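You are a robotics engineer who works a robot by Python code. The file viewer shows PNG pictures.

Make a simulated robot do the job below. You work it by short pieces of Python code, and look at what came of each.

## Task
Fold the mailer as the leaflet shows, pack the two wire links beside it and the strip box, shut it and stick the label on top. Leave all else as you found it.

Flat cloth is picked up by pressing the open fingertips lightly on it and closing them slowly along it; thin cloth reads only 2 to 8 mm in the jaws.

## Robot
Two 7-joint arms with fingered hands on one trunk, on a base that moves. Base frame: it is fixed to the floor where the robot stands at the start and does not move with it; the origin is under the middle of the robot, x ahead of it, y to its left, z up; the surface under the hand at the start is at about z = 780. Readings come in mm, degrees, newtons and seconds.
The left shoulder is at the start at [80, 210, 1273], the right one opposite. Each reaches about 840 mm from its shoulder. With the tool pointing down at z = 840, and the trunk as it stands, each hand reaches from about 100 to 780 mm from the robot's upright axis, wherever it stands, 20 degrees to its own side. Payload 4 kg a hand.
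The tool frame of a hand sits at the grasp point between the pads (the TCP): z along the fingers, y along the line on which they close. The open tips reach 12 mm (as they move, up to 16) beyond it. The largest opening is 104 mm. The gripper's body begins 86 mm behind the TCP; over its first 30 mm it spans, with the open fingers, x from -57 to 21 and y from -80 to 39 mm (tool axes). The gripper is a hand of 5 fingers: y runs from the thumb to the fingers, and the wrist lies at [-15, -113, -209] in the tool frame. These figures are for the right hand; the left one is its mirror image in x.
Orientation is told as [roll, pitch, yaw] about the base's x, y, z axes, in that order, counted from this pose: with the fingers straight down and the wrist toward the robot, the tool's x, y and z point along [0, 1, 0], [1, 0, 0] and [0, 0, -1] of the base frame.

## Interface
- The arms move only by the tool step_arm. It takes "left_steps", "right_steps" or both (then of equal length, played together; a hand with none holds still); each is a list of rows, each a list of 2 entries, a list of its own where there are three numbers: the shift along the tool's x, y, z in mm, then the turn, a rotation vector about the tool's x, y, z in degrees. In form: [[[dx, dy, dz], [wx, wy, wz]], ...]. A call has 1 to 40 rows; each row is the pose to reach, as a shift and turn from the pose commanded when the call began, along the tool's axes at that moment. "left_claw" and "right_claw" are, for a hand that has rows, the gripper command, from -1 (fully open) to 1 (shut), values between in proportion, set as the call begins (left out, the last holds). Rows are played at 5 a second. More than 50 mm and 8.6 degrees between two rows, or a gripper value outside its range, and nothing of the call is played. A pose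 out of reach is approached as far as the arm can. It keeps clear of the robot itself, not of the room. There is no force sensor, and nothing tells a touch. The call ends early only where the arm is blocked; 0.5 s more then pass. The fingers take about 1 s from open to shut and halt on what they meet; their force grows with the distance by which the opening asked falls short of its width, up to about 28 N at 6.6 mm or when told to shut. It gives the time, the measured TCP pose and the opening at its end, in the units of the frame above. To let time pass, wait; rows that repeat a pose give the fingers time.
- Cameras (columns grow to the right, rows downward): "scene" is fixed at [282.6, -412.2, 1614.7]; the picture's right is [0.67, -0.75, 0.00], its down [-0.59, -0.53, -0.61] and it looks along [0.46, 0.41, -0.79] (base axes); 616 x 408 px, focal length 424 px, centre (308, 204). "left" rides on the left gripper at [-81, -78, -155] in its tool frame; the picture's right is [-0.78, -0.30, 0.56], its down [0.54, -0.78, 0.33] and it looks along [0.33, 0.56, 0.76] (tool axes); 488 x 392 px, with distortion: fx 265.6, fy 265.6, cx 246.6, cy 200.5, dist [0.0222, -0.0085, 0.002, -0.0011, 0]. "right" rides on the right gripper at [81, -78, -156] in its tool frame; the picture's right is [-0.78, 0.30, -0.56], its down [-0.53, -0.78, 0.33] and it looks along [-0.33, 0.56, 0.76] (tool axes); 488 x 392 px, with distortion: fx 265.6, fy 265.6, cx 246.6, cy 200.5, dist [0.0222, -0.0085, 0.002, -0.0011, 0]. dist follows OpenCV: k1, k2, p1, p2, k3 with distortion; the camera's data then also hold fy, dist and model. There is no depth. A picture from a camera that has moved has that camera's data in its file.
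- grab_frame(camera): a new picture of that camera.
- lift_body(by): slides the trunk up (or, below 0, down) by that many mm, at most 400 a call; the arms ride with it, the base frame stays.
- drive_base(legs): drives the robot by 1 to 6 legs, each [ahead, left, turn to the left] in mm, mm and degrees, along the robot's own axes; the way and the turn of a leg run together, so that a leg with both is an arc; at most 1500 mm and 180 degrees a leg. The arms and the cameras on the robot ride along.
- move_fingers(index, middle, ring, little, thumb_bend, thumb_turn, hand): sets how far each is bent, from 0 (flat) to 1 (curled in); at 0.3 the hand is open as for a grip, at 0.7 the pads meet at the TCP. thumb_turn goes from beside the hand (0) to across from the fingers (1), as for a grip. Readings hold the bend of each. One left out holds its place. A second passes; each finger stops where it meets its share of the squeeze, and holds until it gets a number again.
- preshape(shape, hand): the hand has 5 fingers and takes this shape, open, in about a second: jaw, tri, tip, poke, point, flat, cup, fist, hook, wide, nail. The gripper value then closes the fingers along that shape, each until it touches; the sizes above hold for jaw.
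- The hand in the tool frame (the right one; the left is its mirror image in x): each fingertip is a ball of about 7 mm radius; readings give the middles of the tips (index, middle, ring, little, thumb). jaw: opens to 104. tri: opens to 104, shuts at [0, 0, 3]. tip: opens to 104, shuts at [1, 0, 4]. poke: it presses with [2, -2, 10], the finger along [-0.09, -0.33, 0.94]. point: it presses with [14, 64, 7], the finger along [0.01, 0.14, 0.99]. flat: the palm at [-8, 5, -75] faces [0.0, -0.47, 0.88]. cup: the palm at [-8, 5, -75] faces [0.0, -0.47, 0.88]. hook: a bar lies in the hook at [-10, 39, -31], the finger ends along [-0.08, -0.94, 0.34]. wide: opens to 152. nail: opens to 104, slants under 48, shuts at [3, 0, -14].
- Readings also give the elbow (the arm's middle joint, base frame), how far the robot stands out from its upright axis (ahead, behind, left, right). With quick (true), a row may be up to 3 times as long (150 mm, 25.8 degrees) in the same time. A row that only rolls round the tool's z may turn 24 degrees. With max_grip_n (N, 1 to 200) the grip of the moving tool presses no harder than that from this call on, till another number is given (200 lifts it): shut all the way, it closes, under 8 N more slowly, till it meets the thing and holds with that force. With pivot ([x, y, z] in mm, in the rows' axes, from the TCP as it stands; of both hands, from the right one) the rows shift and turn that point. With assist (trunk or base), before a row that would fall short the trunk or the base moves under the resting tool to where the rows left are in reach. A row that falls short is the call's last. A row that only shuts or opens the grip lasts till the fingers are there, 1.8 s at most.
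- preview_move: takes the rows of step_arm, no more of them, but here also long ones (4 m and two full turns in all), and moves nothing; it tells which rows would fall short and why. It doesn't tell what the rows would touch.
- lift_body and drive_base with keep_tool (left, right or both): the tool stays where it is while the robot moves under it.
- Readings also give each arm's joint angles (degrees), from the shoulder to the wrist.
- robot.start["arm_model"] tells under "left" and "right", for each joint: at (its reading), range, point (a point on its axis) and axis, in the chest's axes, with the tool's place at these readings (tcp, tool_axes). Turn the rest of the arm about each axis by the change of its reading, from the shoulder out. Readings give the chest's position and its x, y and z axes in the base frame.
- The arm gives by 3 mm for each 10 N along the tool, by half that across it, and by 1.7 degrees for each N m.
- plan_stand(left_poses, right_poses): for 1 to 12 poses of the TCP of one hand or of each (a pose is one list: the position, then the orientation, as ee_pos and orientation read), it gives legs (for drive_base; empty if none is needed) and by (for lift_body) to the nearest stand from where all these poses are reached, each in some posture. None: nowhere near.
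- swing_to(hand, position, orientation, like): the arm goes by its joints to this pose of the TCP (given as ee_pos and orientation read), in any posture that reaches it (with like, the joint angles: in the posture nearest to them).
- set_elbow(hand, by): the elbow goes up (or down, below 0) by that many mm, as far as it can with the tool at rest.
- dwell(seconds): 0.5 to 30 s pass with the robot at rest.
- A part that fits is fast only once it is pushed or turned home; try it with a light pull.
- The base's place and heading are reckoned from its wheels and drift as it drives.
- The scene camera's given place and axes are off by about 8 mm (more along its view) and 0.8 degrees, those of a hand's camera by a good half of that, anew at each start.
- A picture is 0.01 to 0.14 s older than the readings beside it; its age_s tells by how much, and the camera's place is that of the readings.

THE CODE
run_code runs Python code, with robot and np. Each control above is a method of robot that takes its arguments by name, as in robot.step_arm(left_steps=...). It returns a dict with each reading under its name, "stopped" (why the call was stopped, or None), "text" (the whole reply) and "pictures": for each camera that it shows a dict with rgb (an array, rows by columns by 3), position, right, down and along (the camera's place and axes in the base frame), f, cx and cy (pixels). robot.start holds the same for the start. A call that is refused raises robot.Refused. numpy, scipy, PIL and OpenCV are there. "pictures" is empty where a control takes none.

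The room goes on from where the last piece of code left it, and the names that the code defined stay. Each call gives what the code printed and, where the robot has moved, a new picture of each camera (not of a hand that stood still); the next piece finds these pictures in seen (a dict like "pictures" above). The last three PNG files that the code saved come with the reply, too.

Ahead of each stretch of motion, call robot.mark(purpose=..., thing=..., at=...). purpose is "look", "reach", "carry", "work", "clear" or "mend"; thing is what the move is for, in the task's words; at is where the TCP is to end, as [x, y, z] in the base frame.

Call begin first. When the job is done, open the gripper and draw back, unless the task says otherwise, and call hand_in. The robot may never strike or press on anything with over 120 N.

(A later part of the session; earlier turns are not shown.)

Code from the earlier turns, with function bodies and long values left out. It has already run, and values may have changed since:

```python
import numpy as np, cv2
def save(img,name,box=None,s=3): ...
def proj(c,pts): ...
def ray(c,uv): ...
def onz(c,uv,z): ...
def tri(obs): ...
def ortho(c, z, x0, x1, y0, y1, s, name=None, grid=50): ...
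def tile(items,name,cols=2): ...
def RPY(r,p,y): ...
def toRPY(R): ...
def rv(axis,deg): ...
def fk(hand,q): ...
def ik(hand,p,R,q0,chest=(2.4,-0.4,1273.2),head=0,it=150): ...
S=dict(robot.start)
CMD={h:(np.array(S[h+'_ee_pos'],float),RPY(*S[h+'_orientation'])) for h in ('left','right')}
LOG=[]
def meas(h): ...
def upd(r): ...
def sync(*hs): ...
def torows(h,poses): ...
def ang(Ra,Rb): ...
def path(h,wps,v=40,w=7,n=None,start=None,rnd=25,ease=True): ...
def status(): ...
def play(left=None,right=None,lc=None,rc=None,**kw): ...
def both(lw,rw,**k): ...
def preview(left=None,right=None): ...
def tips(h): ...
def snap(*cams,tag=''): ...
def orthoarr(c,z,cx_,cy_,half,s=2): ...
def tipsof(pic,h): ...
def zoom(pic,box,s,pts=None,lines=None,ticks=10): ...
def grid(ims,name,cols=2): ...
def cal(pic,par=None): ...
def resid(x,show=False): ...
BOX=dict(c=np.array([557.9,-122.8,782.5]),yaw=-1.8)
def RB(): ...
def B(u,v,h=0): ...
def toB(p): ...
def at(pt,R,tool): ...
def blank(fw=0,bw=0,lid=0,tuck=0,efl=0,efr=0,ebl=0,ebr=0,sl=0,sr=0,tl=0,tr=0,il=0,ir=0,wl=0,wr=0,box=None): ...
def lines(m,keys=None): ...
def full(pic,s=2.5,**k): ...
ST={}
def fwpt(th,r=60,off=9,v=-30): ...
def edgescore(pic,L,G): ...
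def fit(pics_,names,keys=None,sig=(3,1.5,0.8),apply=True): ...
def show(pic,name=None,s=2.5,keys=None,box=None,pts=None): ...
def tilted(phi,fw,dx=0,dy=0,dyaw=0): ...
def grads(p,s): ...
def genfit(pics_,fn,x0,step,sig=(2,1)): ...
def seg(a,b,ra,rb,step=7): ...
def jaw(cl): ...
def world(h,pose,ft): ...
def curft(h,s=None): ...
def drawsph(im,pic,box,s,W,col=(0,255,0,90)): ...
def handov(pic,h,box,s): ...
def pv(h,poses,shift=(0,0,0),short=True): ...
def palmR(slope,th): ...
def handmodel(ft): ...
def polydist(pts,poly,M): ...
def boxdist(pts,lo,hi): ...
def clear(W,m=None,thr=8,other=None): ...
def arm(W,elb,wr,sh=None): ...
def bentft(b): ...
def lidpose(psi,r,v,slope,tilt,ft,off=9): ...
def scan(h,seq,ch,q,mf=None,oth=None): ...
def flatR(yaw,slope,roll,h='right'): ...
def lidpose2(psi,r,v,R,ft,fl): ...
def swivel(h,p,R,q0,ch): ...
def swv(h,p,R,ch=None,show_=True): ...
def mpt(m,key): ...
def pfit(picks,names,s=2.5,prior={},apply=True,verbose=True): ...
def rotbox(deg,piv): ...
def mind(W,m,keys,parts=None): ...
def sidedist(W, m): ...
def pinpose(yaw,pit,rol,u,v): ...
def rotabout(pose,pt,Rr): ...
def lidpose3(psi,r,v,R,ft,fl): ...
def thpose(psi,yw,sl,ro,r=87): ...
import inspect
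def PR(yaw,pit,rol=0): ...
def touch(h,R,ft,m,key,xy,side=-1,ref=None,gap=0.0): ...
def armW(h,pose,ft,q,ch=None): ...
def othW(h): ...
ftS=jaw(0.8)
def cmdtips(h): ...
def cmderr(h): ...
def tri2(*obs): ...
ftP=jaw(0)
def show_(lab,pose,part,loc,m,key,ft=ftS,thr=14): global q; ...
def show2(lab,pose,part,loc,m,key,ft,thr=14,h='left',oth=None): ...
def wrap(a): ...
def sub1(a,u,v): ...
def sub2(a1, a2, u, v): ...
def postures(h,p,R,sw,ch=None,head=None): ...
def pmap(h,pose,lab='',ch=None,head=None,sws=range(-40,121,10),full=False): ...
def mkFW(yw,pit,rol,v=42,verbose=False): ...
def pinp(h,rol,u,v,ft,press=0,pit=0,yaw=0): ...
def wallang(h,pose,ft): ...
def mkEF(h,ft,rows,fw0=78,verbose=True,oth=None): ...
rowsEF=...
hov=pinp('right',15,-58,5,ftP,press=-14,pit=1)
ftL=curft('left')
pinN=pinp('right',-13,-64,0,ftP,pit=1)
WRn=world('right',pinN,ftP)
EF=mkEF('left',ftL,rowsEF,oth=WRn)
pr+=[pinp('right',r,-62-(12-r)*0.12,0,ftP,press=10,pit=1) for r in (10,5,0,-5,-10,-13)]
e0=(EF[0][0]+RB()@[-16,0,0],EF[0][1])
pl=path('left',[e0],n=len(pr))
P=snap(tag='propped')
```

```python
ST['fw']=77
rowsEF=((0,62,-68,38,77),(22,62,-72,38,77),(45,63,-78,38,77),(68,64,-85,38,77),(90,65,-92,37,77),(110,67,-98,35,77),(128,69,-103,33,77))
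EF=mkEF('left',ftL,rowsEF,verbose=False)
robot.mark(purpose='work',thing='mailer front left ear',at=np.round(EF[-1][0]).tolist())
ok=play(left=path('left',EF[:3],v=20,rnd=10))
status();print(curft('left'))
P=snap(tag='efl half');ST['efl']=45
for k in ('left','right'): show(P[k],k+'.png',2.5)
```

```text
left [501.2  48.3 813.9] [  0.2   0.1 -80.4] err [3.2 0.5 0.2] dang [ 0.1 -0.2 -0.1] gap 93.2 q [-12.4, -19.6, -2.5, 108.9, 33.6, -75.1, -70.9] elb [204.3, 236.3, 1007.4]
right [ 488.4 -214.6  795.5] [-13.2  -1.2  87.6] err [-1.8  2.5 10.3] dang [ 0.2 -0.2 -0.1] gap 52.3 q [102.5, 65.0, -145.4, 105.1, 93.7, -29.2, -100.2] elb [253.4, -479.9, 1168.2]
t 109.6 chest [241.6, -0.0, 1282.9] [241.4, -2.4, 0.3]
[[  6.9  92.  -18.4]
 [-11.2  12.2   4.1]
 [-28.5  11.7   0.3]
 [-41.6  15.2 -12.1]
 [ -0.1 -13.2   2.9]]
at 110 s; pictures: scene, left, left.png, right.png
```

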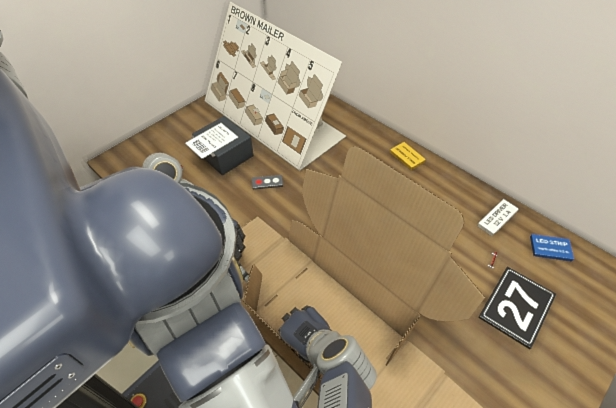

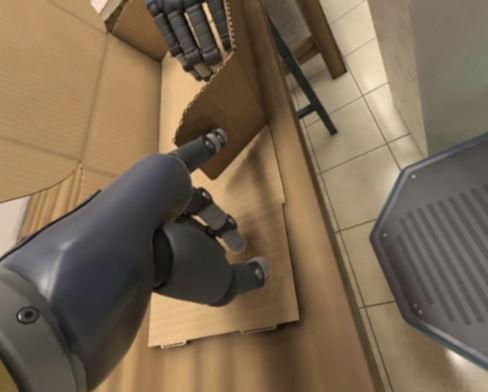

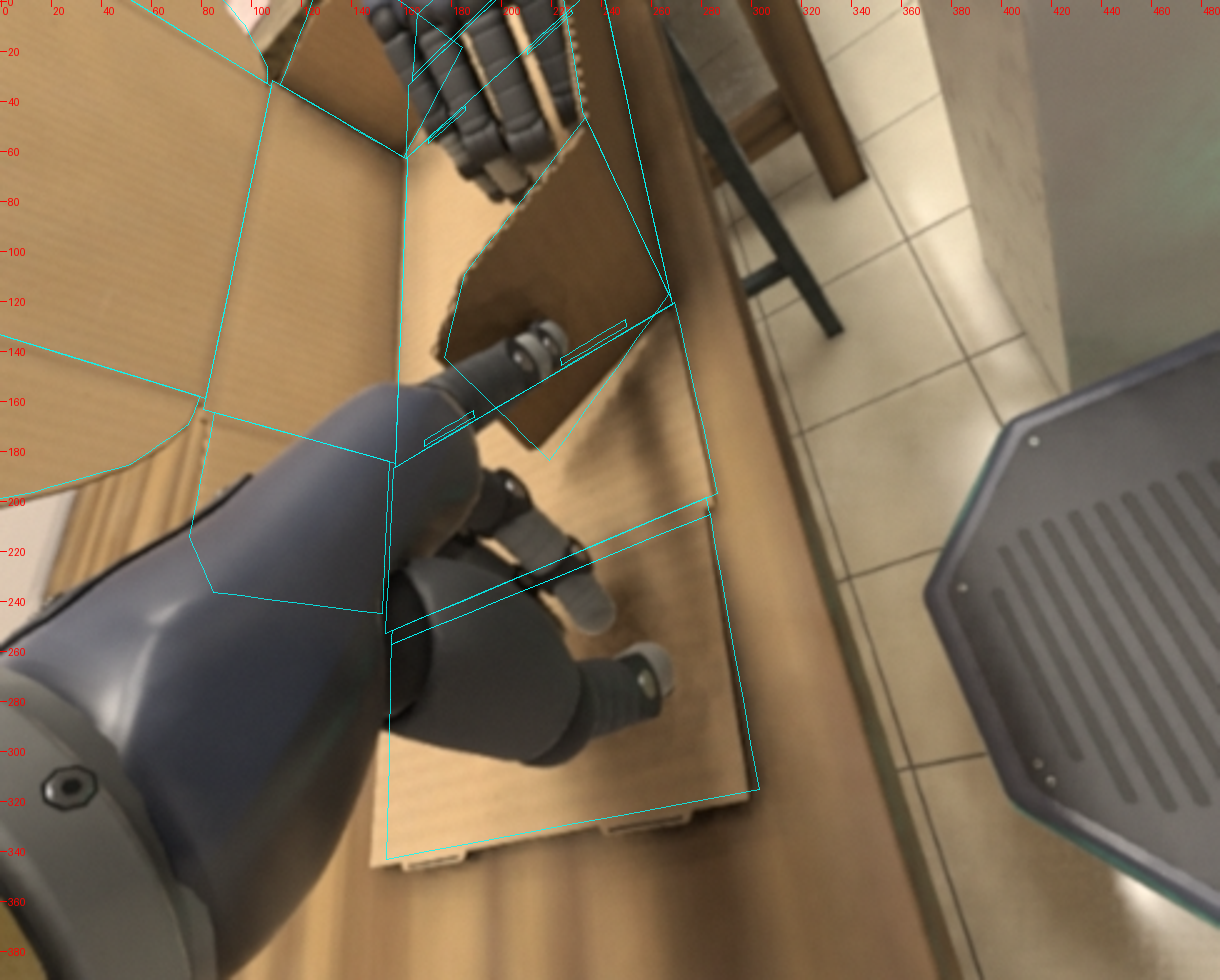

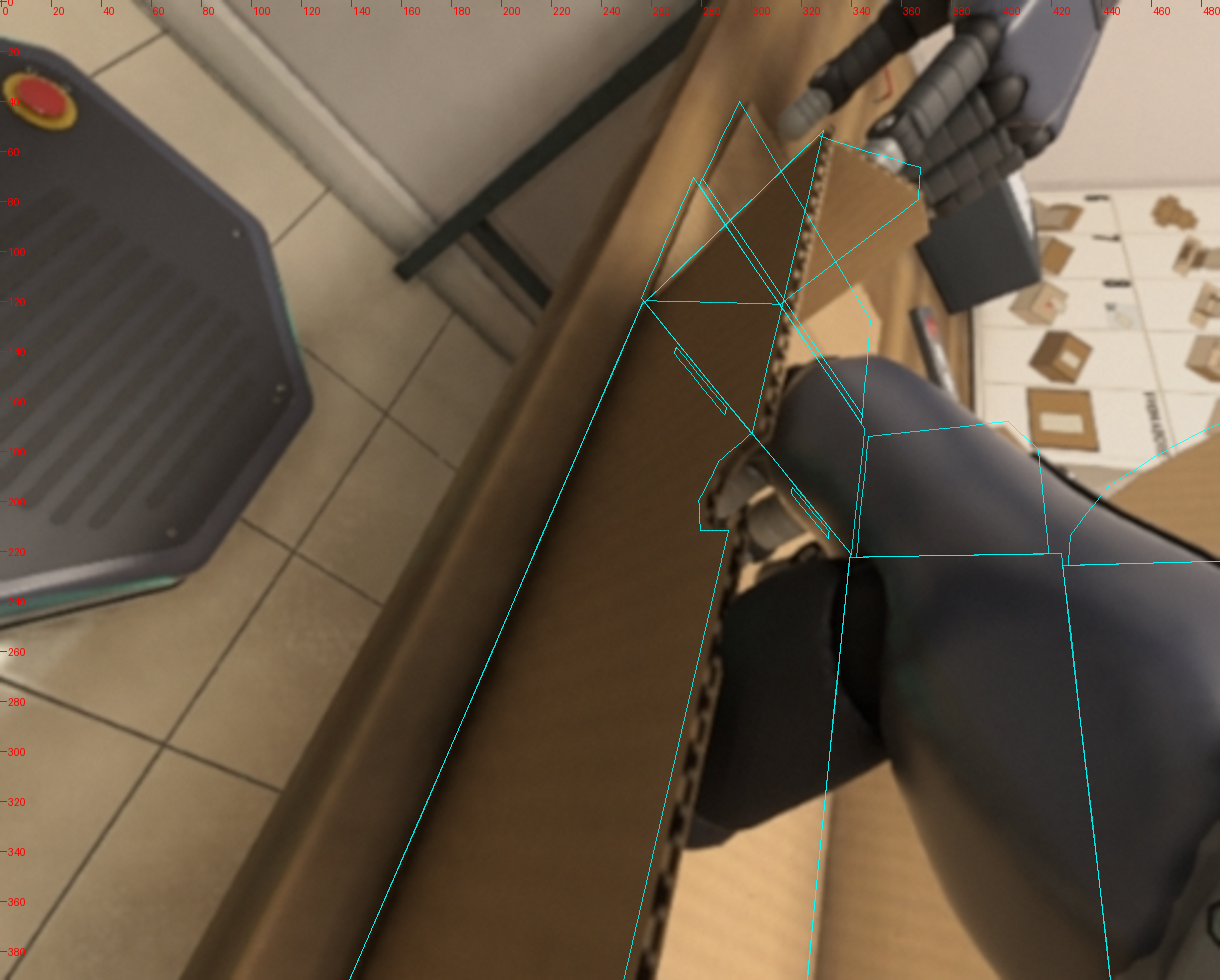

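```python
ftL=curft('left');ftL[0]=[8,92,-18.5]
rowsEF=((68,64,-85,38,77),(90,65,-92,37,77),(110,67,-98,35,77),(127,69,-103,33,77))
EF2=mkEF('left',ftL,rowsEF,verbose=False)
ok=play(left=path('left',EF2,v=20,rnd=10))
status();print(curft('left'))
P=snap(tag='efl over');ST['efl']=127
for k in ('left','right'): show(P[k],k+'.png',2.5)
```

```text
left [555.6 -37.9 809.5] [  -0.3   -0.1 -105.1] err [ 1.7  1.3 -0.2] dang [-0.   0.3  0.2] gap 99.7 q [-19.7, 7.0, -8.5, 86.0, 37.2, -84.9, -77.8] elb [336.9, 204.6, 982.2]
right [ 488.4 -214.6  795.5] [-13.2  -1.2  87.8] err [-1.8  2.5 10.3] dang [ 0.2 -0.2  0.1] gap 52.2 q [102.5, 65.1, -145.4, 105.2, 93.6, -29.2, -100.2] elb [253.7, -480.9, 1170.5]
t 112.2 chest [241.2, -0.4, 1283.3] [241.4, -2.4, 0.3]
[[ 19.5  95.8 -24.5]
 [-11.2  12.2   4.1]
 [-28.5  11.7   0.3]
 [-41.6  15.2 -12.1]
 [ -0.1 -13.2   2.9]]
at 112 s; pictures: scene, left, left.png, right.png
```

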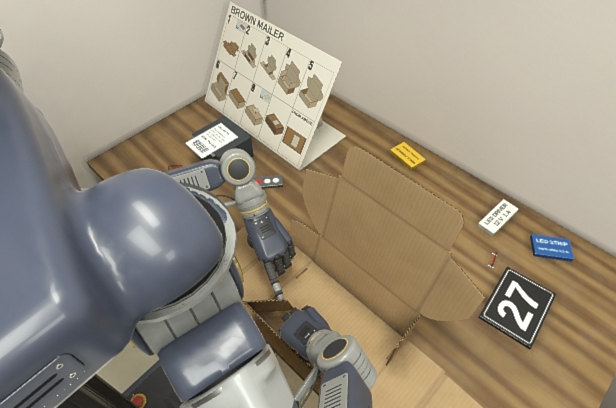

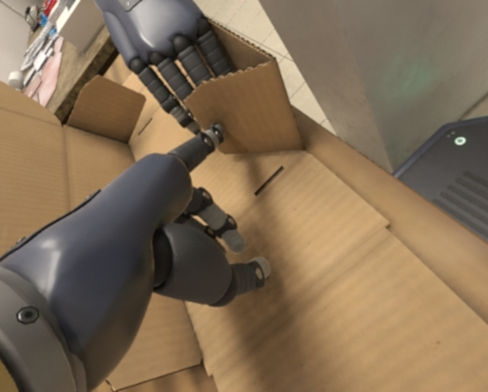

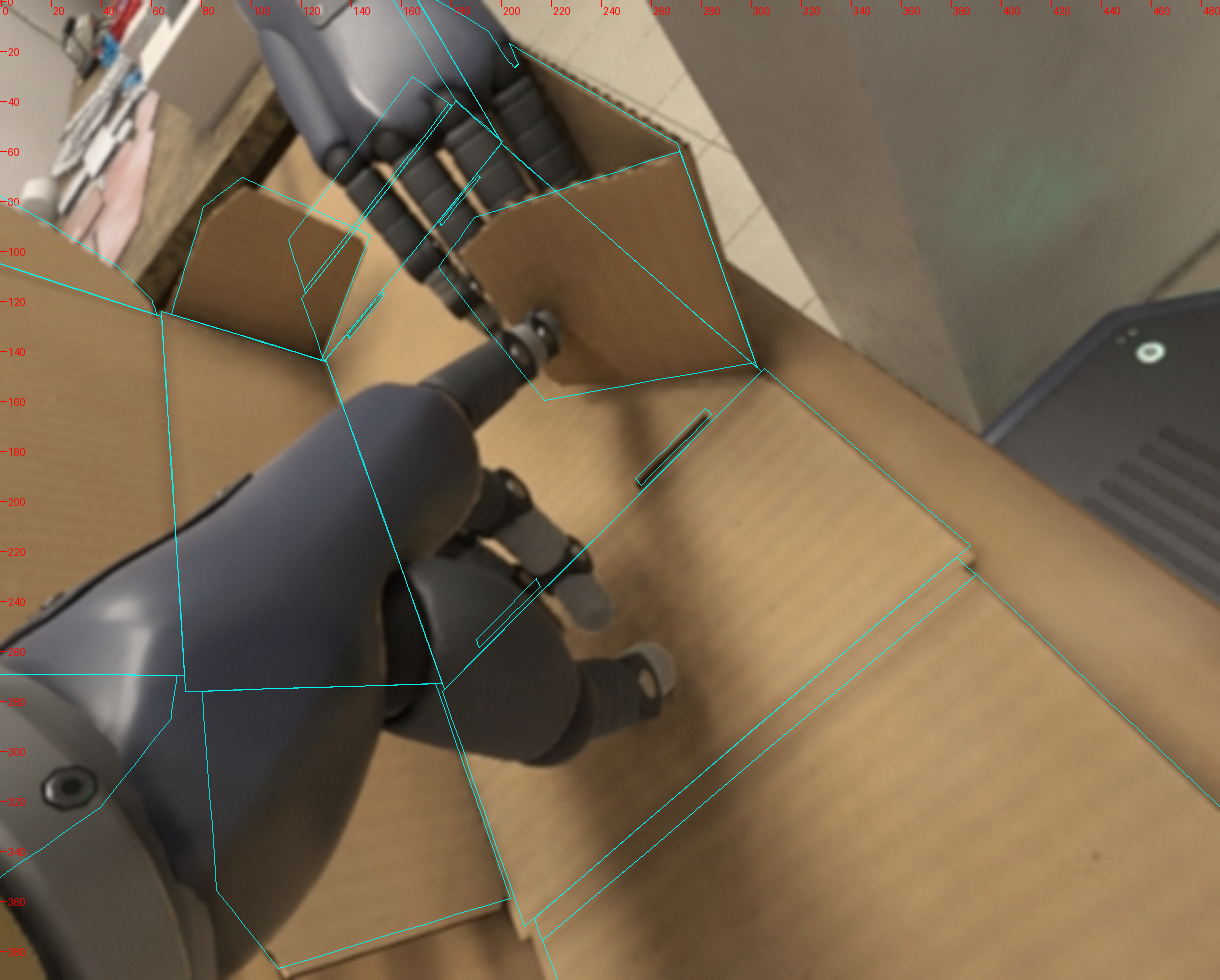

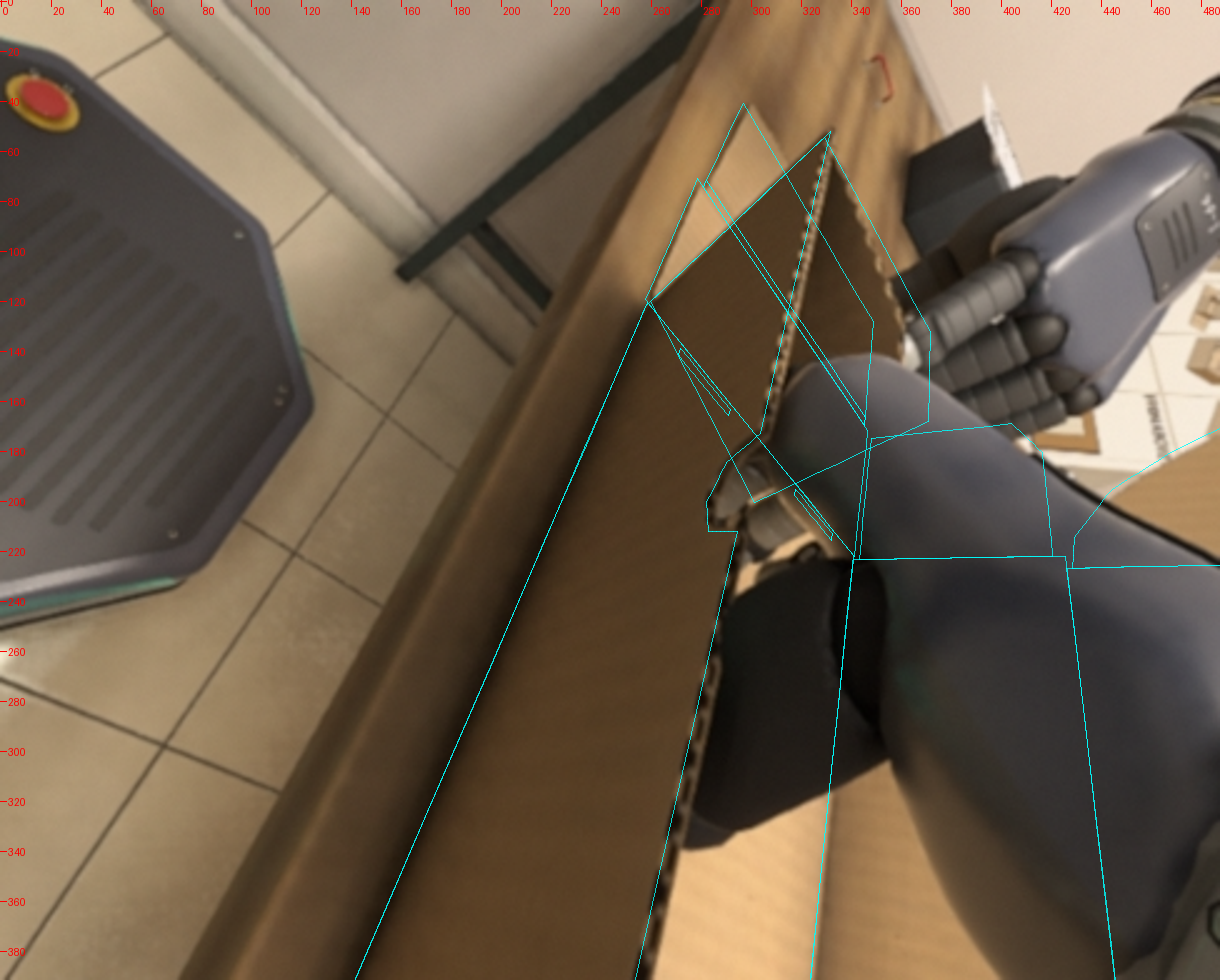

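```python
ftL=curft('left');ftL[0]=[10,92,-19]
ST['efl']=89
WRn=othW('right')
EL=[]
for a,r,yw,hh,bw in ((0,62,-100,38,76),(22,62,-98,38,81),(45,63,-95,38,84),(68,64,-90,38,85),(90,65,-84,37,85),(110,66,-79,35,85),(125,67,-76,33,85)):
    m=blank(**{**ST,'ebl':a,'bw':bw})
    pose,part,loc=touch('left',PR(yw+BOX['yaw'],0,0),ftL,m,'ebl',(hh,r),ref=ftL[0])
    EL.append(pose);show2('ebl%d'%a,pose,part,loc,m,'ebl',ftL,oth=WRn,thr=12)
Rb=EL[0][1]
b0=(EL[0][0]+RB()@[16,0,0],Rb)
w1=at(B(-20,185,48),PR(-95,0,0),ftL[0]*[-1,1,1]); w2=at(B(55,238,42),Rb,ftL[0]*[-1,1,1]); w3=at(B(122,238,38),Rb,ftL[0]*[-1,1,1])
pl=path('left',[EF2[2],EF2[1]],v=22,rnd=8)[:-1]
pl+=path('left',[w1,w2,w3,b0],v=36,rnd=14,start=pl[-1])
m=blank(**ST);print([clear(world('left',p,ftL),m,thr=6) for p in pl])
t=robot.preview_move(left_steps=torows('left',pl+EL))['text'];print(t[:200])
```

```text
ebl0 [694.  53. 798.] index [52. 81. -9.] next 32 wr [ 733.  160. 1007.] middle-TABLE 6, ring-TABLE 10, thumb-TABLE 6
ebl22 [664.  54. 803.] index [38. 62. -9.] next 41 wr [ 699.  162. 1012.] middle-TABLE 11, thumb-TABLE 12
ebl45 [633.  46. 805.] index [38. 63. -8.] next 49 wr [ 663.  156. 1014.] middle-il 10, thumb-il 10
ebl68 [607.  30. 806.] index [38. 64. -8.] next 51 wr [ 626.  142. 1015.] middle-il 11, thumb-il 11
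ebl90 [587.   7. 806.] index [37. 65. -9.] next 49 wr [ 595.  121. 1015.] middle-sl 11, middle-tl 11, thumb-il 11
ebl110 [578. -16. 804.] index [35. 66. -8.] next 43 wr [ 576.   98. 1013.] middle-sl 9, middle-TABLE 12, thumb-sl 9, thumb-tl 9, thumb-il 11
ebl125 [577. -33. 802.] index [33. 67. -8.] next 35 wr [ 569.   81. 1011.] middle-sl 6, middle-TABLE 9, ring-sl 10, thumb-sl 7, thumb-TABLE 10
['index-efl -7', 'index-efl -8', '', '', '', '', '', '', '', '', '', '']
every row is in reach
left fingertips at the last pose, as now bent (base frame): [[580.0, -131.0, 826.0], [593.0, -43.0, 797.0], [609.0, -39.0, 801.0], [624.0, -39.0, 814.0], [577.0, -20.0, 798.0]]
at 112 s; pictures: scene
```

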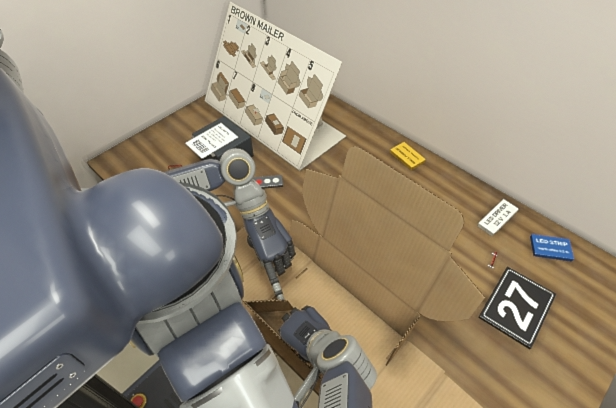

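```python
EL=[]
for a,r,yw,hh,bw in ((0,60,-102,42,76),(22,61,-99,41,81),(45,62,-95,40,84),(68,63,-90,39,85),(90,64,-84,38,85),(110,65,-79,37,85),(123,66,-76,36,85)):
    m=blank(**{**ST,'ebl':a,'bw':bw})
    EL.append(touch('left',PR(yw+BOX['yaw'],0,0),ftL,m,'ebl',(hh,r),ref=ftL[0])[0])
Rb=EL[0][1];b0=(EL[0][0]+RB()@[14,0,0],Rb)
w2=at(B(55,238,46),Rb,ftL[0]*[-1,1,1]); w3=at(B(122,238,42),Rb,ftL[0]*[-1,1,1])
pl=path('left',[EF2[2],EF2[1]],v=22,rnd=8)[:-1]
pl+=path('left',[w1,w2,w3,b0],v=36,rnd=14,start=pl[-1])
robot.mark(purpose='reach',thing='mailer back left ear',at=np.round(b0[0]).tolist())
ok=play(left=pl)
P0=snap(tag='ebl start');print(curft('left')[0])
robot.mark(purpose='work',thing='mailer back left ear',at=np.round(EL[2][0]).tolist())
if ok: ok=play(left=path('left',EL[:3],v=20,rnd=10))
status();print(curft('left')[0])
P=snap(tag='ebl half');ST.update(ebl=45,bw=84)
for k in ('left','scene'): show(P[k],k+'.png',2.5)
```

```text
[ 22.8  98.9 -29.4]
left [637.3  43.4 806.8] [  0.    0.  -97.4] err [ 2.9 -1.8 -0.4] dang [ 0.   0.  -0.1] gap 107.6 q [-11.5, 13.5, 2.8, 78.3, 36.4, -90.7, -88.0] elb [372.1, 200.0, 989.0]
right [ 488.5 -214.6  795.6] [-13.   -1.2  87.8] err [-1.7  2.5 10.4] dang [ 0.2 -0.   0.1] gap 51.8 q [102.5, 65.1, -145.3, 105.1, 94.0, -29.6, -100.6] elb [252.9, -480.1, 1172.1]
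t 116.5 chest [242.4, 0.4, 1283.2] [241.4, -2.4, 0.3]
[ 28.6  99.9 -33.6]
at 116 s; pictures: scene, left, left.png, scene.png
```

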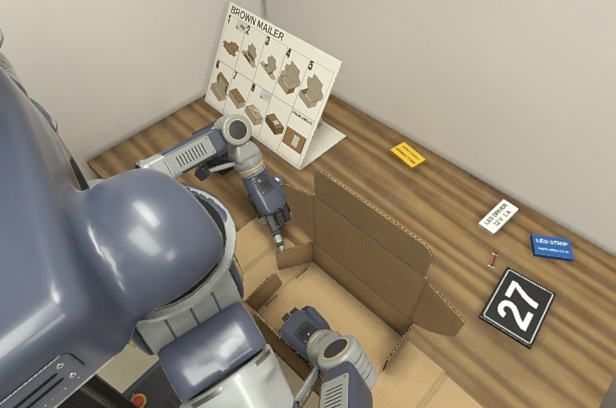

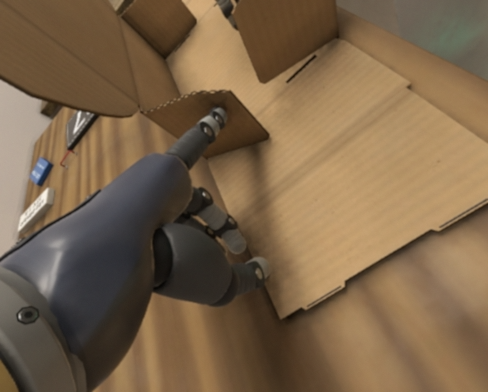

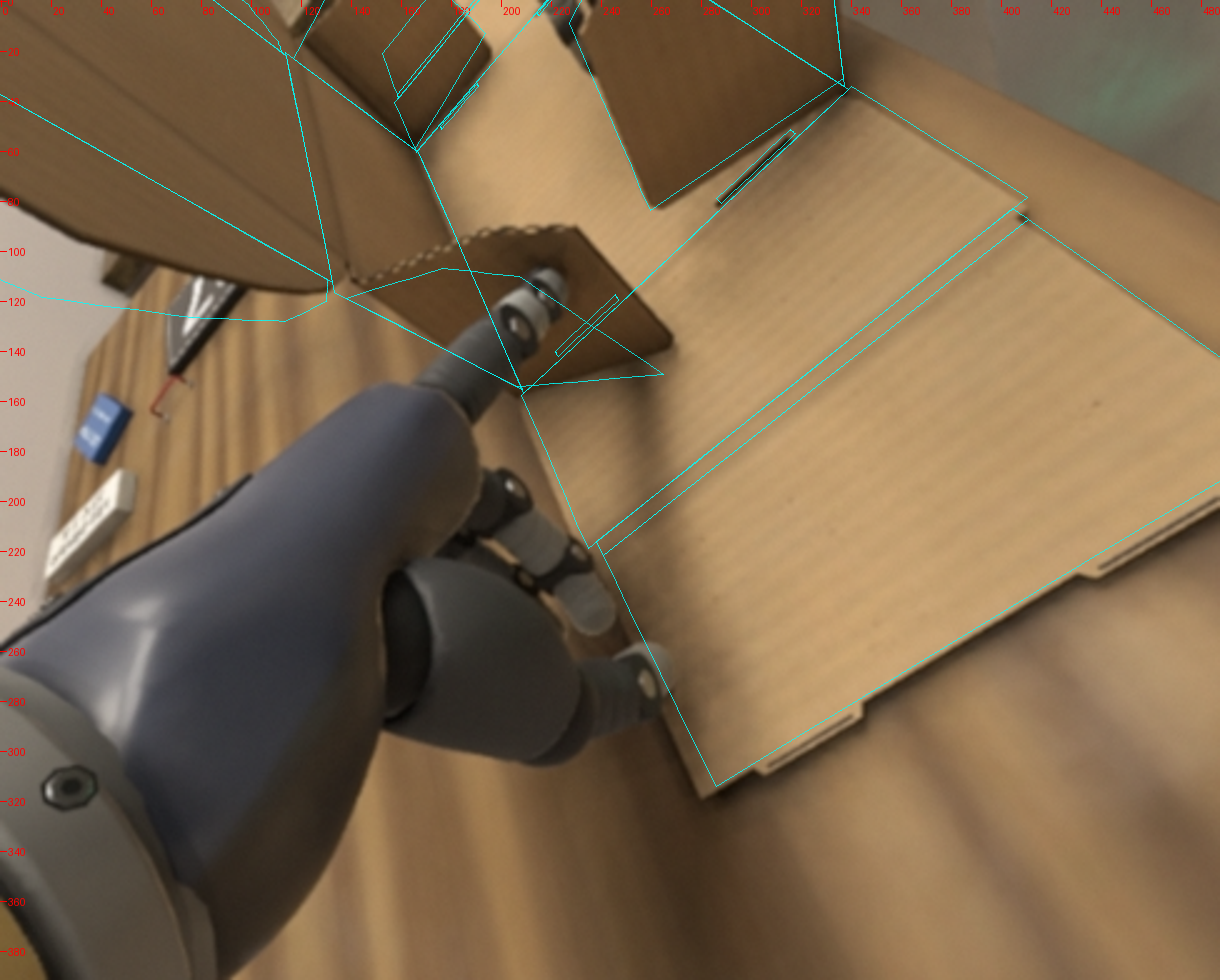

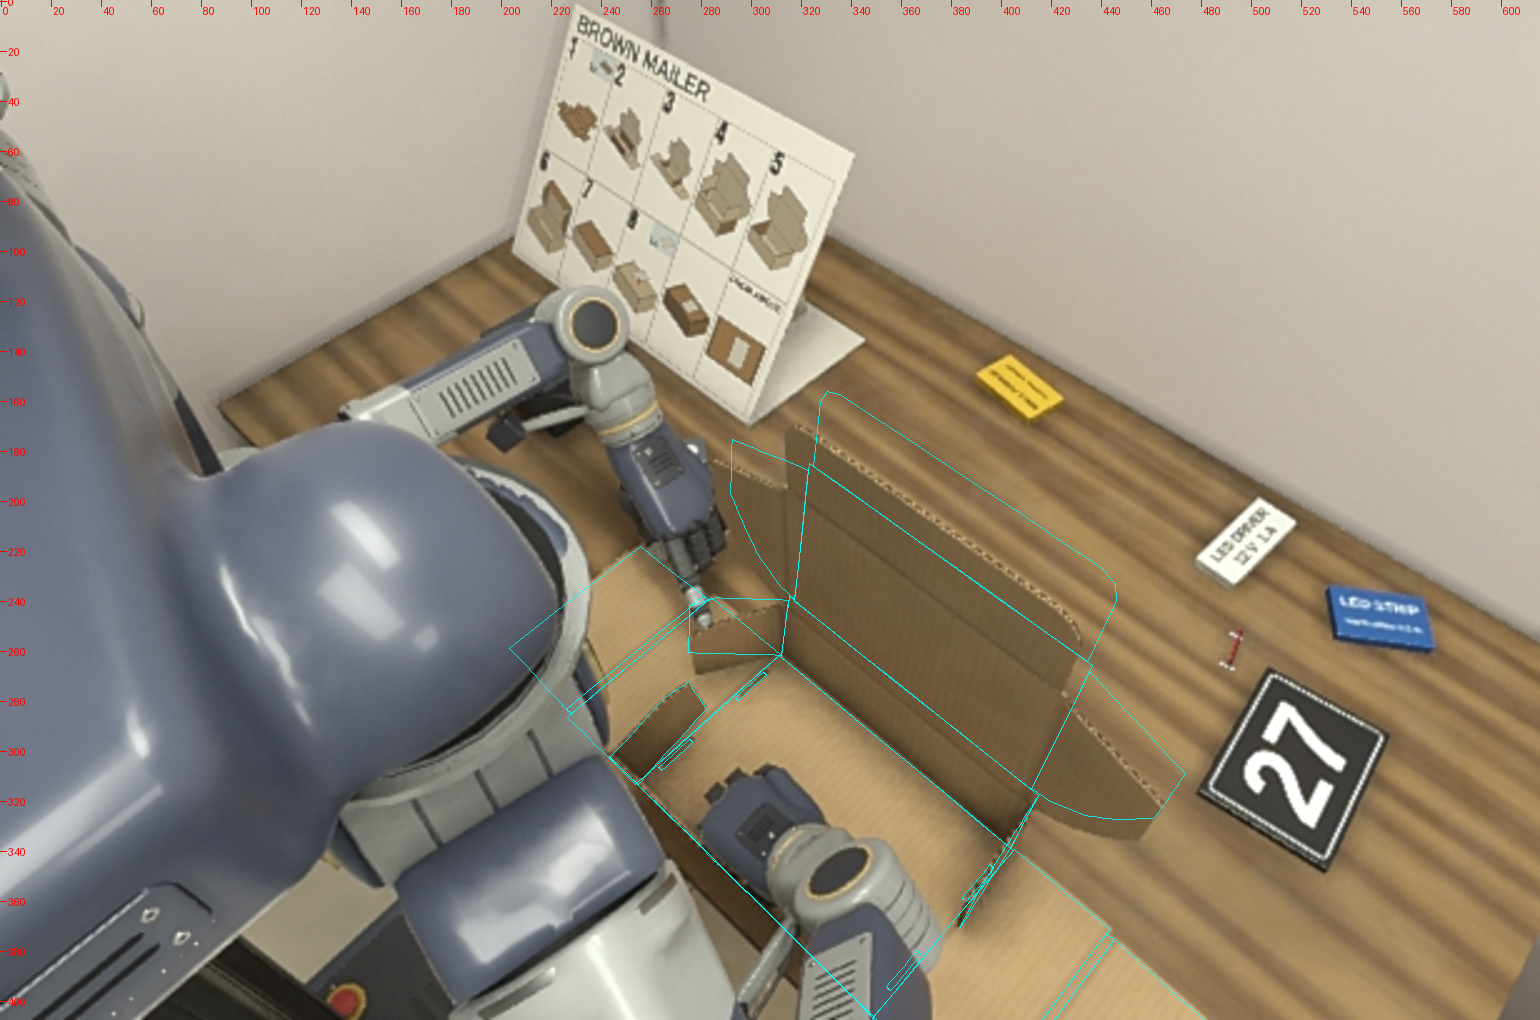

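```python
print(S['left_bend'],[ (p['tag'],p['S']['left_bend'][0],np.round(p['S']['left_fingertips'][0]).tolist(),p['S']['clock']) for p in LOG if p['cam']=='left'][-9:])
pfit([(P['left'],{('ebl',1):(673,342),('ebl',2):(577,227),('efl',1):(655,209),'slot1-1':(756,168),('il',2):(702,797)}),
      (P['scene'],{('wr',5):(1162,803),('lid',1):(1066,697),('ebl',1):(697,674),('ebl',4):(783,603)})],['x','y','yaw','bw','ebl','efl','lid'],prior={'lid':3})
ftL=curft('left');ftL[0]+=[1,0,-1]
EL2=[]
for a,r,yw,hh,bw in ((72,62,-90,53,90),(92,64,-84,52,89),(110,66,-79,50,88),(125,68,-76,49,88)):
    m=blank(**{**ST,'ebl':a,'bw':bw})
    pose,part,loc=touch('left',PR(yw+BOX['yaw'],0,0),ftL,m,'ebl',(hh,r),ref=ftL[0])
    EL2.append(pose);show2('ebl%d'%a,pose,part,loc,m,'ebl',ftL,oth=WRn,thr=12)
print(CMD['left'][0],toB(tips('left')[0]))
```

```text
[0.0, 0.66, 0.66, 0.66, 0.67, 1.0] [('fw set2', 0.26, [-7.0, 62.0, 1.0], 92.7), ('fw pulled', 0.22, [-7.0, 70.0, -2.0], 97.7), ('efl over', 0.22, [-8.0, 69.0, -3.0], 101.0), ('backed off', 0.09, [-10.0, 87.0, -14.0], 105.1), ('propped', 0.06, [-10.0, 91.0, -17.0], 108.1), ('efl half', 0.03, [-7.0, 92.0, -18.0], 109.6), ('efl over', 0.0, [-20.0, 96.0, -24.0], 112.2), ('ebl start', 0.0, [-23.0, 99.0, -29.0], 115.0), ('ebl half', 0.0, [-29.0, 100.0, -34.0], 116.5)]
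c [ 551.07 -218.26  782.5 ] yaw -3.6 tilt [0 0] {'fw': 77.0, 'bw': 91.2, 'lid': -0.4, 'wr': 1.0, 'ebr': 83.0, 'efl': 90.7, 'ebl': 57.7}
rms 1.6 [('left', ('ebl', 1), [3.2, 1.0]), ('left', ('ebl', 2), [-3.0, -1.6]), ('left', ('efl', 1), [-2.9, 0.9]), ('scene', ('ebl', 1), [-2.5, -0.3])]
ebl72 [626.  32. 801.] index [53. 62. -8.] next 65 wr [ 648.  144. 1010.] middle-il 6, middle-TABLE 9, ring-il 10, thumb-il 6, thumb-TABLE 9
ebl92 [607.  15. 801.] index [52. 64. -8.] next 58 wr [ 618.  129. 1010.] middle-sl 7, middle-tl 6, middle-il 6, middle-TABLE 9, ring-sl 11, ring-tl 10, ring-il 10, thumb-il 6, thumb-TABLE 9
ebl110 [597.  -4. 800.] index [50. 66. -8.] next 48 wr [ 598.  110. 1009.] middle-sl 5, middle-tl 11, middle-TABLE 8, ring-sl 9, ring-tl 12, ring-TABLE 12, thumb-sl 8, thumb-tl 6, thumb-il 5, thumb-TABLE 8
ebl125 [595. -21. 799.] index [49. 68. -8.] next 35 wr [ 590.   93. 1008.] middle-sl 4, middle-TABLE 7, ring-sl 7, ring-TABLE 10, thumb-sl 4, thumb-tl 6, thumb-il 10, thumb-TABLE 7
[634.36  45.16 807.24] [ 34.57 168.75  57.9 ]
at 116 s; pictures: none, as the robot has not moved
```

```python
EL2=[(p+[0,0,2],R) for p,R in EL2]
robot.mark(purpose='work',thing='mailer back left ear',at=np.round(EL2[-1][0]).tolist())
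ok=play(left=path('left',EL2,v=18,rnd=10))
status();print(curft('left')[0])
P=snap(tag='ebl over');ST.update(ebl=125,bw=88)
for k in ('left','scene'): show(P[k],k+'.png',2.5)
```

```text
left [598.4 -20.9 800.6] [ -0.2  -0.2 -79.5] err [ 3.1 -0.  -0.4] dang [-0.2  0.2  0.1] gap 109.9 q [-20.9, 3.0, -2.6, 88.4, 32.2, -71.6, -61.1] elb [314.9, 212.8, 983.9]
right [ 488.4 -214.4  795.6] [-13.   -1.2  87.9] err [-1.8  2.7 10.4] dang [ 0.2 -0.   0.2] gap 51.8 q [102.4, 65.0, -145.3, 105.1, 93.8, -29.5, -100.3] elb [251.8, -478.1, 1172.9]
t 118.3 chest [242.0, -0.1, 1282.5] [241.4, -2.4, 0.3]
[ 33.7 100.2 -34.8]
at 118 s; pictures: scene, left, left.png, scene.png
```

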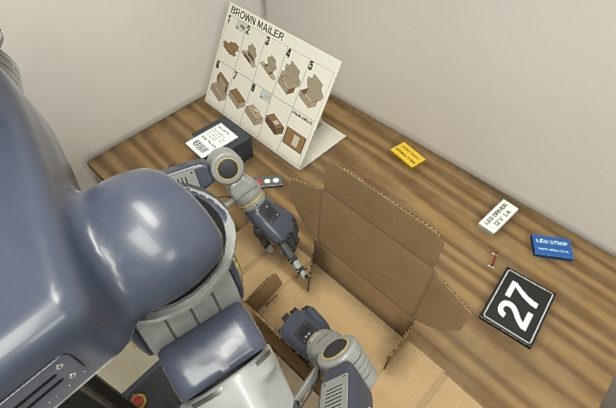

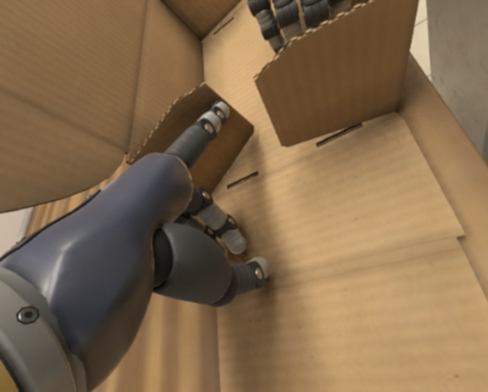

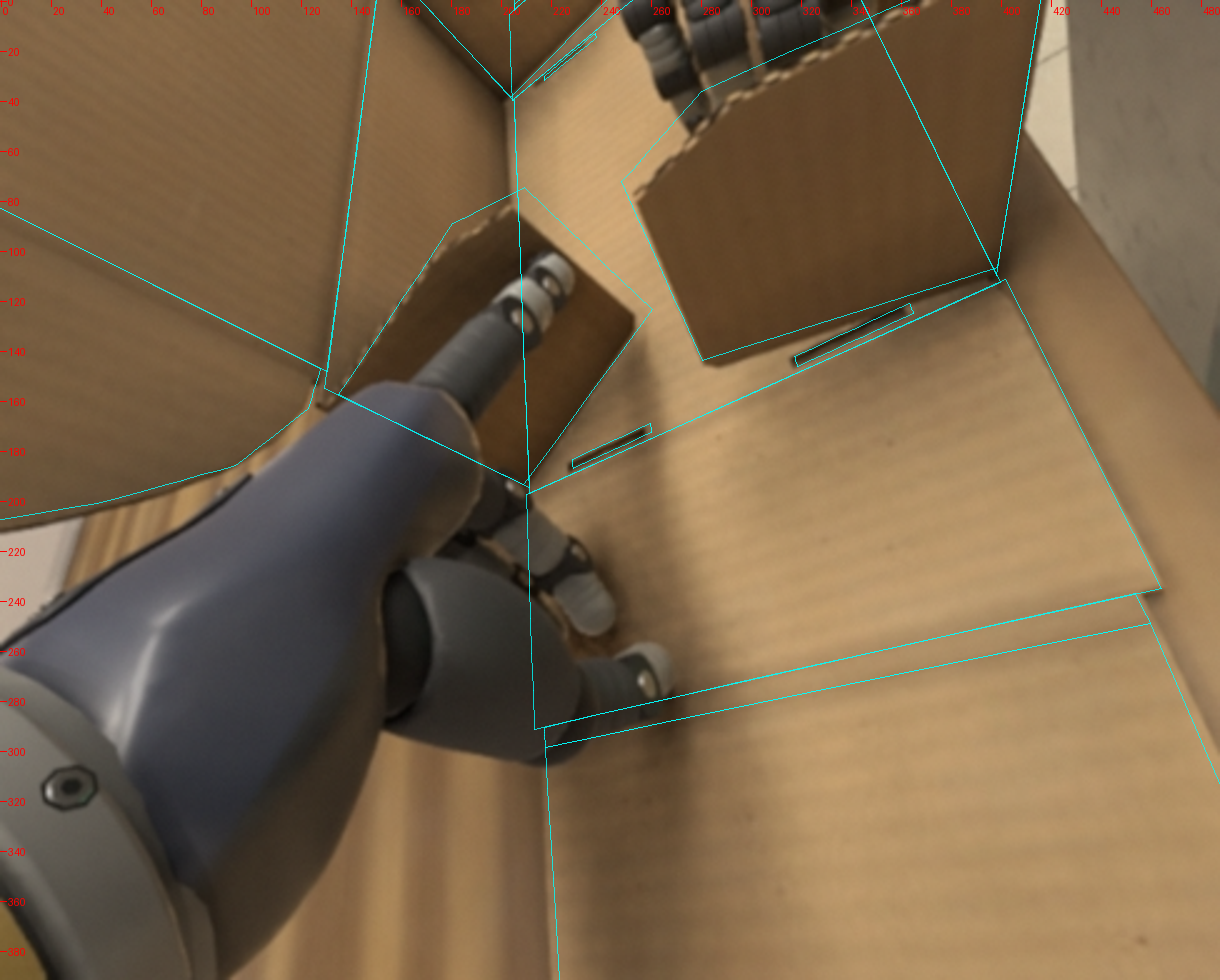

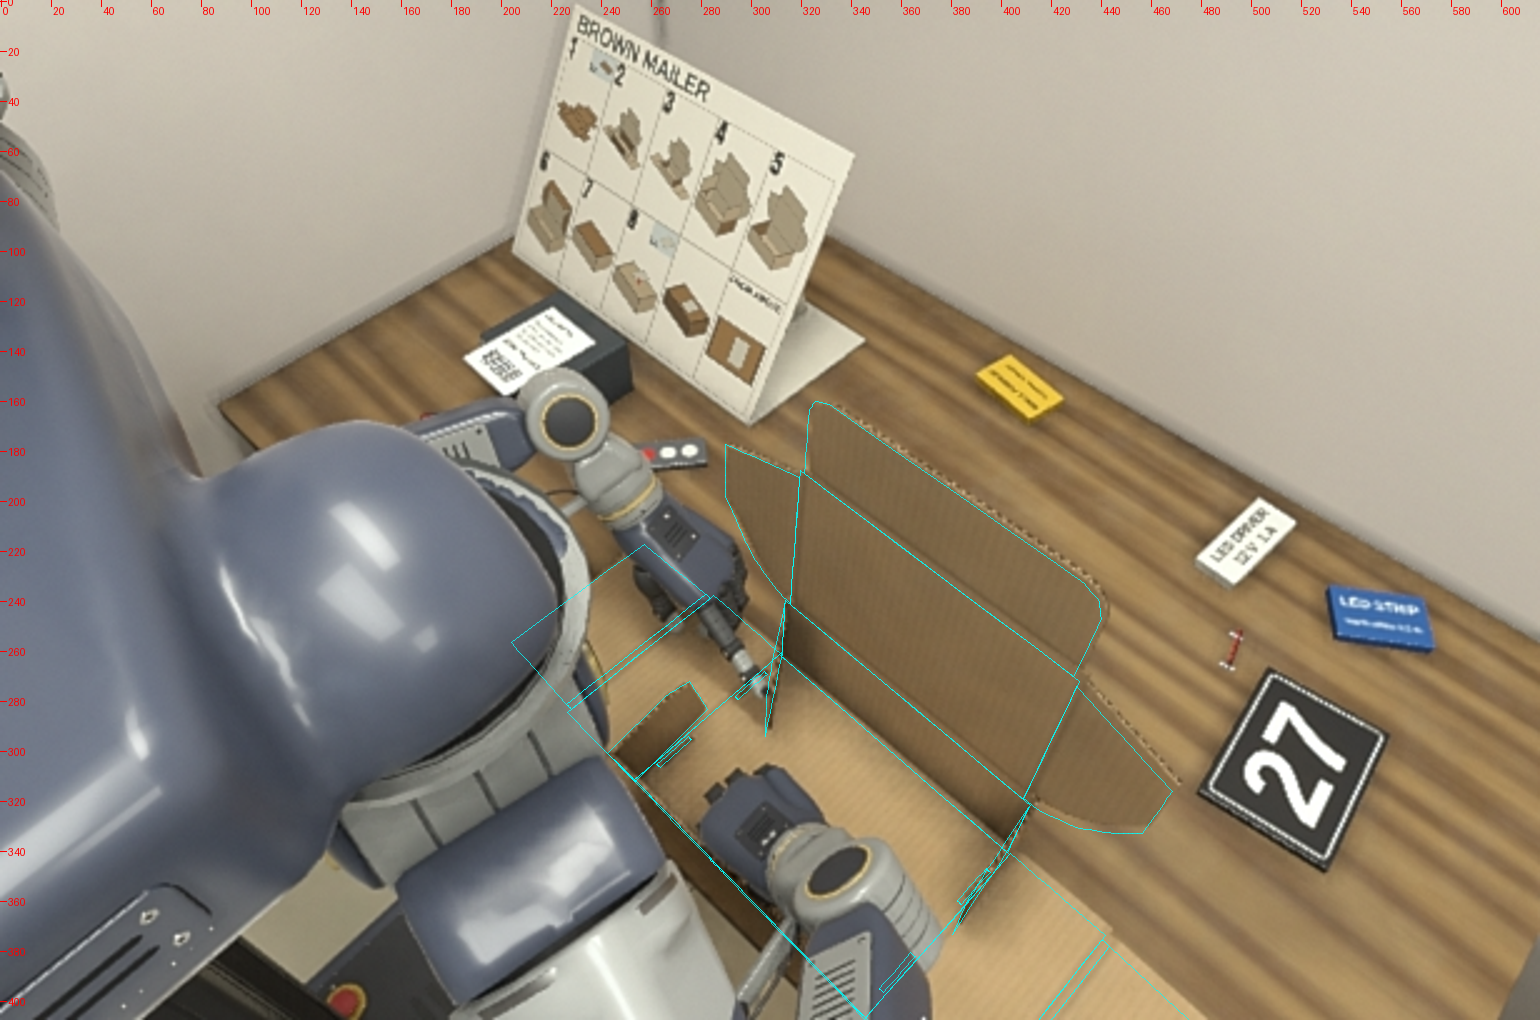

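```python
src=inspect.getsource(blank).replace('[(-3,0),(-3,s*84),(-72,s*84),(-84,s*62),(-84,0)]','[(-3,0),(-3,s*81.5),(-70,s*81.5),(-83,s*60),(-83,0)]').replace('[(3,0),(3,s*84),(72,s*84),(84,s*62),(84,0)]','[(3,0),(3,s*81.5),(70,s*81.5),(84,s*60),(84,0)]')
exec(src); BLANK_SRC=src
BOX['c'][:2]=[552,-219];BOX['yaw']=-3.0
ST.update(ebl=84,bw=86,fw=89,efl=90,lid=0)
pinL=pinp('left',0,4,30,ftP,pit=1)
WL=world('left',pinL,ftP);print(np.round(pinL[0]),clear(WL,blank(**ST),thr=20));pmap('left',pinL)
ftR=ftS.copy();ftR[0]=[10,86,-14]
rowsER=((0,62,-78,36,89),(22,62,-80,36,91),(45,63,-84,36,91),(68,64,-88,36,91),(90,65,-93,35,90),(110,66,-98,34,89),(124,67,-102,33,88))
ER=mkEF('right',ftR,rowsER,oth=WL)
e0=(ER[0][0]+RB()@[-18,0,0],ER[0][1])
print(clear(world('right',e0,ftR),blank(**ST),thr=30))
pmap('right',e0);pmap('right',ER[-1])
```

```text
[ 561. -190.  794.] index-base 0, index-TABLE 3, middle-base 0, middle-TABLE 3, ring-base 4, ring-TABLE 7, little-base 20, thumb-base -1, thumb-TABLE 2
 [ 561. -190.  794.]
    q2q6 +- sw [-40, -30, -20, -10, 0, 10, 20, 30, 40, 50, 60, 70, 80, 90, 100, 110, 120] best 40 [-2, 36, -75, 69, 56, -48, -34] [480, 208, 1029]
    q2q6 -- sw [-40, -30, -20] best -40 [87, -29, -107, 71, 9, -69, -77] [309, 49, 1029]
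    q2q6 -+ sw [-20] best -20 [100, -18, -134, 73, -159, 67, 115] [336, 100, 1004]
    q2q6 ++ sw [-10, 0, 10, 20, 30, 40, 50, 60, 70, 80, 90, 100, 110, 120] best 30 [-7, 31, -63, 68, -130, 52, 141] [454, 198, 1015]
efr0 [ 434. -489.  804.] index [-36. -62.  -9.] next 16 wr [ 420. -602. 1013.] 
efr22 [ 463. -489.  804.] index [-36. -62.  -8.] next 21 wr [ 452. -603. 1013.] 
efr45 [ 492. -481.  804.] index [-36. -63.  -8.] next 27 wr [ 489. -595. 1013.] middle-ir 9, thumb-ir 9
efr68 [ 517. -463.  804.] index [-36. -64.  -8.] next 34 wr [ 522. -577. 1013.] middle-ir 9, thumb-ir 9
efr90 [ 534. -440.  804.] index [-35. -65.  -9.] next 40 wr [ 549. -553. 1012.] middle-sr 8, thumb-ir 9
efr110 [ 542. -416.  804.] index [-34. -66.  -9.] next 44 wr [ 567. -527. 1013.] middle-ebr 5, middle-sr 9, ring-ebr 7, thumb-sr 9
efr124 [ 543. -398.  804.] index [-33. -67.  -9.] next 46 wr [ 576. -507. 1013.] middle-ebr -4, middle-sr 9, ring-ebr -9, little-ebr -4, thumb-sr 9, palm-ebr -1
index-efr 18, middle-efr 20, middle-ir 23, middle-TABLE 16, ring-efr 23, ring-ir 16, ring-TABLE 16, little-ir 26, little-TABLE 29, thumb-TABLE 28, cam-CABINET 41
 [ 416. -488.  804.]
    q2q6 -- sw [30, 40, 50, 60, 70, 80, 90] best 70 [-56, -48, 83, 69, 82, -92, -125] [189, -406, 1097]
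    q2q6 -+ sw [30, 40, 50, 60, 70, 80, 90] best 70 [-56, -48, 83, 69, -98, 92, 55] [189, -406, 1097]
 [ 543. -398.  804.]
    q2q6 -- sw [30, 40, 50, 60, 70, 80, 90] best 60 [-82, -42, 89, 71, 75, -95, -121] [294, -422, 1072]
    q2q6 -+ sw [30, 40, 50, 60, 70, 80, 90] best 60 [-82, -42, 89, 71, -105, 95, 59] [294, -422, 1072]
    q2q6 +- sw [30, 40, 50, 60, 70, 80, 90, 100, 110, 120] best 110 [86, 78, -127, 73, 126, -69, -126] [340, -497, 1199]
    q2q6 ++ sw [30, 40, 50, 60, 70, 80, 90, 100, 110, 120] best 110 [86, 78, -127, 73, -54, 69, 54] [340, -497, 1199]
at 118 s; pictures: none, as the robot has not moved
```

```python
chB=np.array(S['chest position'])+[-112,0,0]
ftR=ftS.copy();ftR[0]=[9.5,84,-12]
rowsER=((0,62,-76,36,89),(22,62,-78,36,91),(45,63,-80,36,91),(68,64,-82,36,91),(90,64,-84,35,90),(110,64,-86,34,89),(125,64,-88,33,88))
ER=mkEF('right',ftR,rowsER,oth=WL)
e0=(ER[0][0]+RB()@[-18,0,0],ER[0][1])
pmap('right',e0,ch=chB);pmap('right',ER[-1],ch=chB)
pL0,RL0=CMD['left'];pR0,RR0=CMD['right']
hovL=pinp('left',0,4,30,ftP,press=-10,pit=1)
pl=path('left',[(pL0+[-6,16,18],RL0)],n=4,ease=False)
pl+=path('left',[(np.array([566,-2,900.]),PR(-88,0,0)),(hovL[0]+[0,10,100],hovL[1]),hovL],v=40,rnd=28,start=pl[-1])
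hovR=(np.array([528,-450,885.]),PR(80,0,0))
pr=[CMD['right']]*3+path('right',[(pR0+[8,0,35],PR(87,1,-2)),(np.array([520,-235,902.]),PR(86,0,0)),(np.array([526,-400,902.]),PR(82,0,0)),hovR],v=42,rnd=22)
print(len(pl),len(pr))
m=blank(**ST)
for i in range(len(pl)):
    f=min(1,(i+1)/6);ft_=curft('left')*(1-f)+ftP*f
    a=world('left',pl[i],ft_);b=world('right',pr[min(i,len(pr)-1)],ftP)
    print(i,clear(a,m,thr=6,other=b),'|',clear(b,m,thr=6))
preview(left=pl,right=pr)
```

```text
efr0 [ 432. -487.  806.] index [-36. -62.  -9.] next 15 wr [ 413. -599. 1015.] 
efr22 [ 460. -487.  806.] index [-36. -62.  -8.] next 19 wr [ 445. -600. 1015.] 
efr45 [ 486. -479.  806.] index [-36. -63.  -8.] next 27 wr [ 475. -592. 1015.] 
efr68 [ 508. -461.  806.] index [-36. -64.  -9.] next 35 wr [ 501. -575. 1015.] 
efr90 [ 519. -438.  806.] index [-35. -64.  -8.] next 41 wr [ 516. -552. 1014.] 
efr110 [ 522. -416.  806.] index [-34. -64.  -8.] next 44 wr [ 523. -530. 1015.] 
efr125 [ 519. -400.  805.] index [-33. -64.  -8.] next 43 wr [ 524. -514. 1014.] ring-ebr -4, little-ebr 7
 [ 414. -486.  806.]
    q2q6 +- sw [10, 20, 30, 40, 50, 60, 70, 80, 90, 100, 110, 120] best 120 [93, 81, -132, 63, 143, -65, -127] [194, -502, 1218]
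    q2q6 ++ sw [10, 20, 30, 40, 50, 60, 70, 80, 90, 100, 110, 120] best 120 [93, 81, -132, 63, -37, 65, 53] [194, -502, 1218]
    q2q6 -- sw [20, 30, 40, 50, 60, 70, 80, 90] best 60 [-76, -44, 98, 61, 79, -90, -116] [158, -426, 1081]
    q2q6 -+ sw [20, 30, 40, 50, 60, 70, 80, 90] best 60 [-76, -44, 98, 61, -101, 90, 64] [158, -426, 1081]
 [ 519. -400.  805.]
    q2q6 +- sw [-40, -30, -20, -10, 0, 10, 20, 30, 40, 50, 60, 70, 80, 90, 100, 110, 120] best 100 [78, 72, -117, 60, 126, -69, -115] [270, -481, 1172]
    q2q6 ++ sw [0, 10, 20, 30, 40, 50, 60, 70, 80, 90, 100, 110, 120] best 100 [78, 72, -117, 60, -54, 69, 65] [270, -481, 1172]
    q2q6 -- sw [40, 50, 60, 70, 80, 90] best 70 [-98, -49, 90, 58, 90, -81, -111] [245, -447, 1103]
    q2q6 -+ sw [40, 50, 60, 70, 80, 90] best 70 [-98, -49, 90, 58, -90, 81, 69] [245, -447, 1103]
15 14
0 index-ebl -9 | index-base -7, index-fw -9, index-TABLE -7, middle-base -7, middle-TABLE -4, ring-base 1, ring-TABLE 4, thumb-base -9, thumb-fw -16, thumb-TABLE -7, palm-fw -17
1 index-ebl -8 | index-base -7, index-fw -9, index-TABLE -7, middle-base -7, middle-TABLE -4, ring-base 1, ring-TABLE 4, thumb-base -9, thumb-fw -16, thumb-TABLE -7, palm-fw -17
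2 index-ebl -1 | index-base -7, index-fw -9, index-TABLE -7, middle-base -7, middle-TABLE -4, ring-base 1, ring-TABLE 4, thumb-base -9, thumb-fw -16, thumb-TABLE -7, palm-fw -17
3  | index-base 5, index-fw -0, thumb-base 5, thumb-fw -2, palm-fw -6
4  | 
5  | 
6  | 
7  | 
8  | 
9  | 
10  | 
11  | 
12  | 
13  | 
14  | 
every row is in reach
left fingertips at the last pose, as now bent (base frame): [[525.0, -288.0, 841.0], [573.0, -203.0, 800.0], [590.0, -204.0, 804.0], [604.0, -207.0, 816.0], [563.0, -177.0, 801.0]]
right fingertips at the last pose, as now bent (base frame): [[527.0, -418.0, 881.0], [543.0, -420.0, 881.0], [560.0, -422.0, 885.0], [574.0, -424.0, 897.0], [521.0, -485.0, 882.0]]
at 118 s; pictures: scene
```

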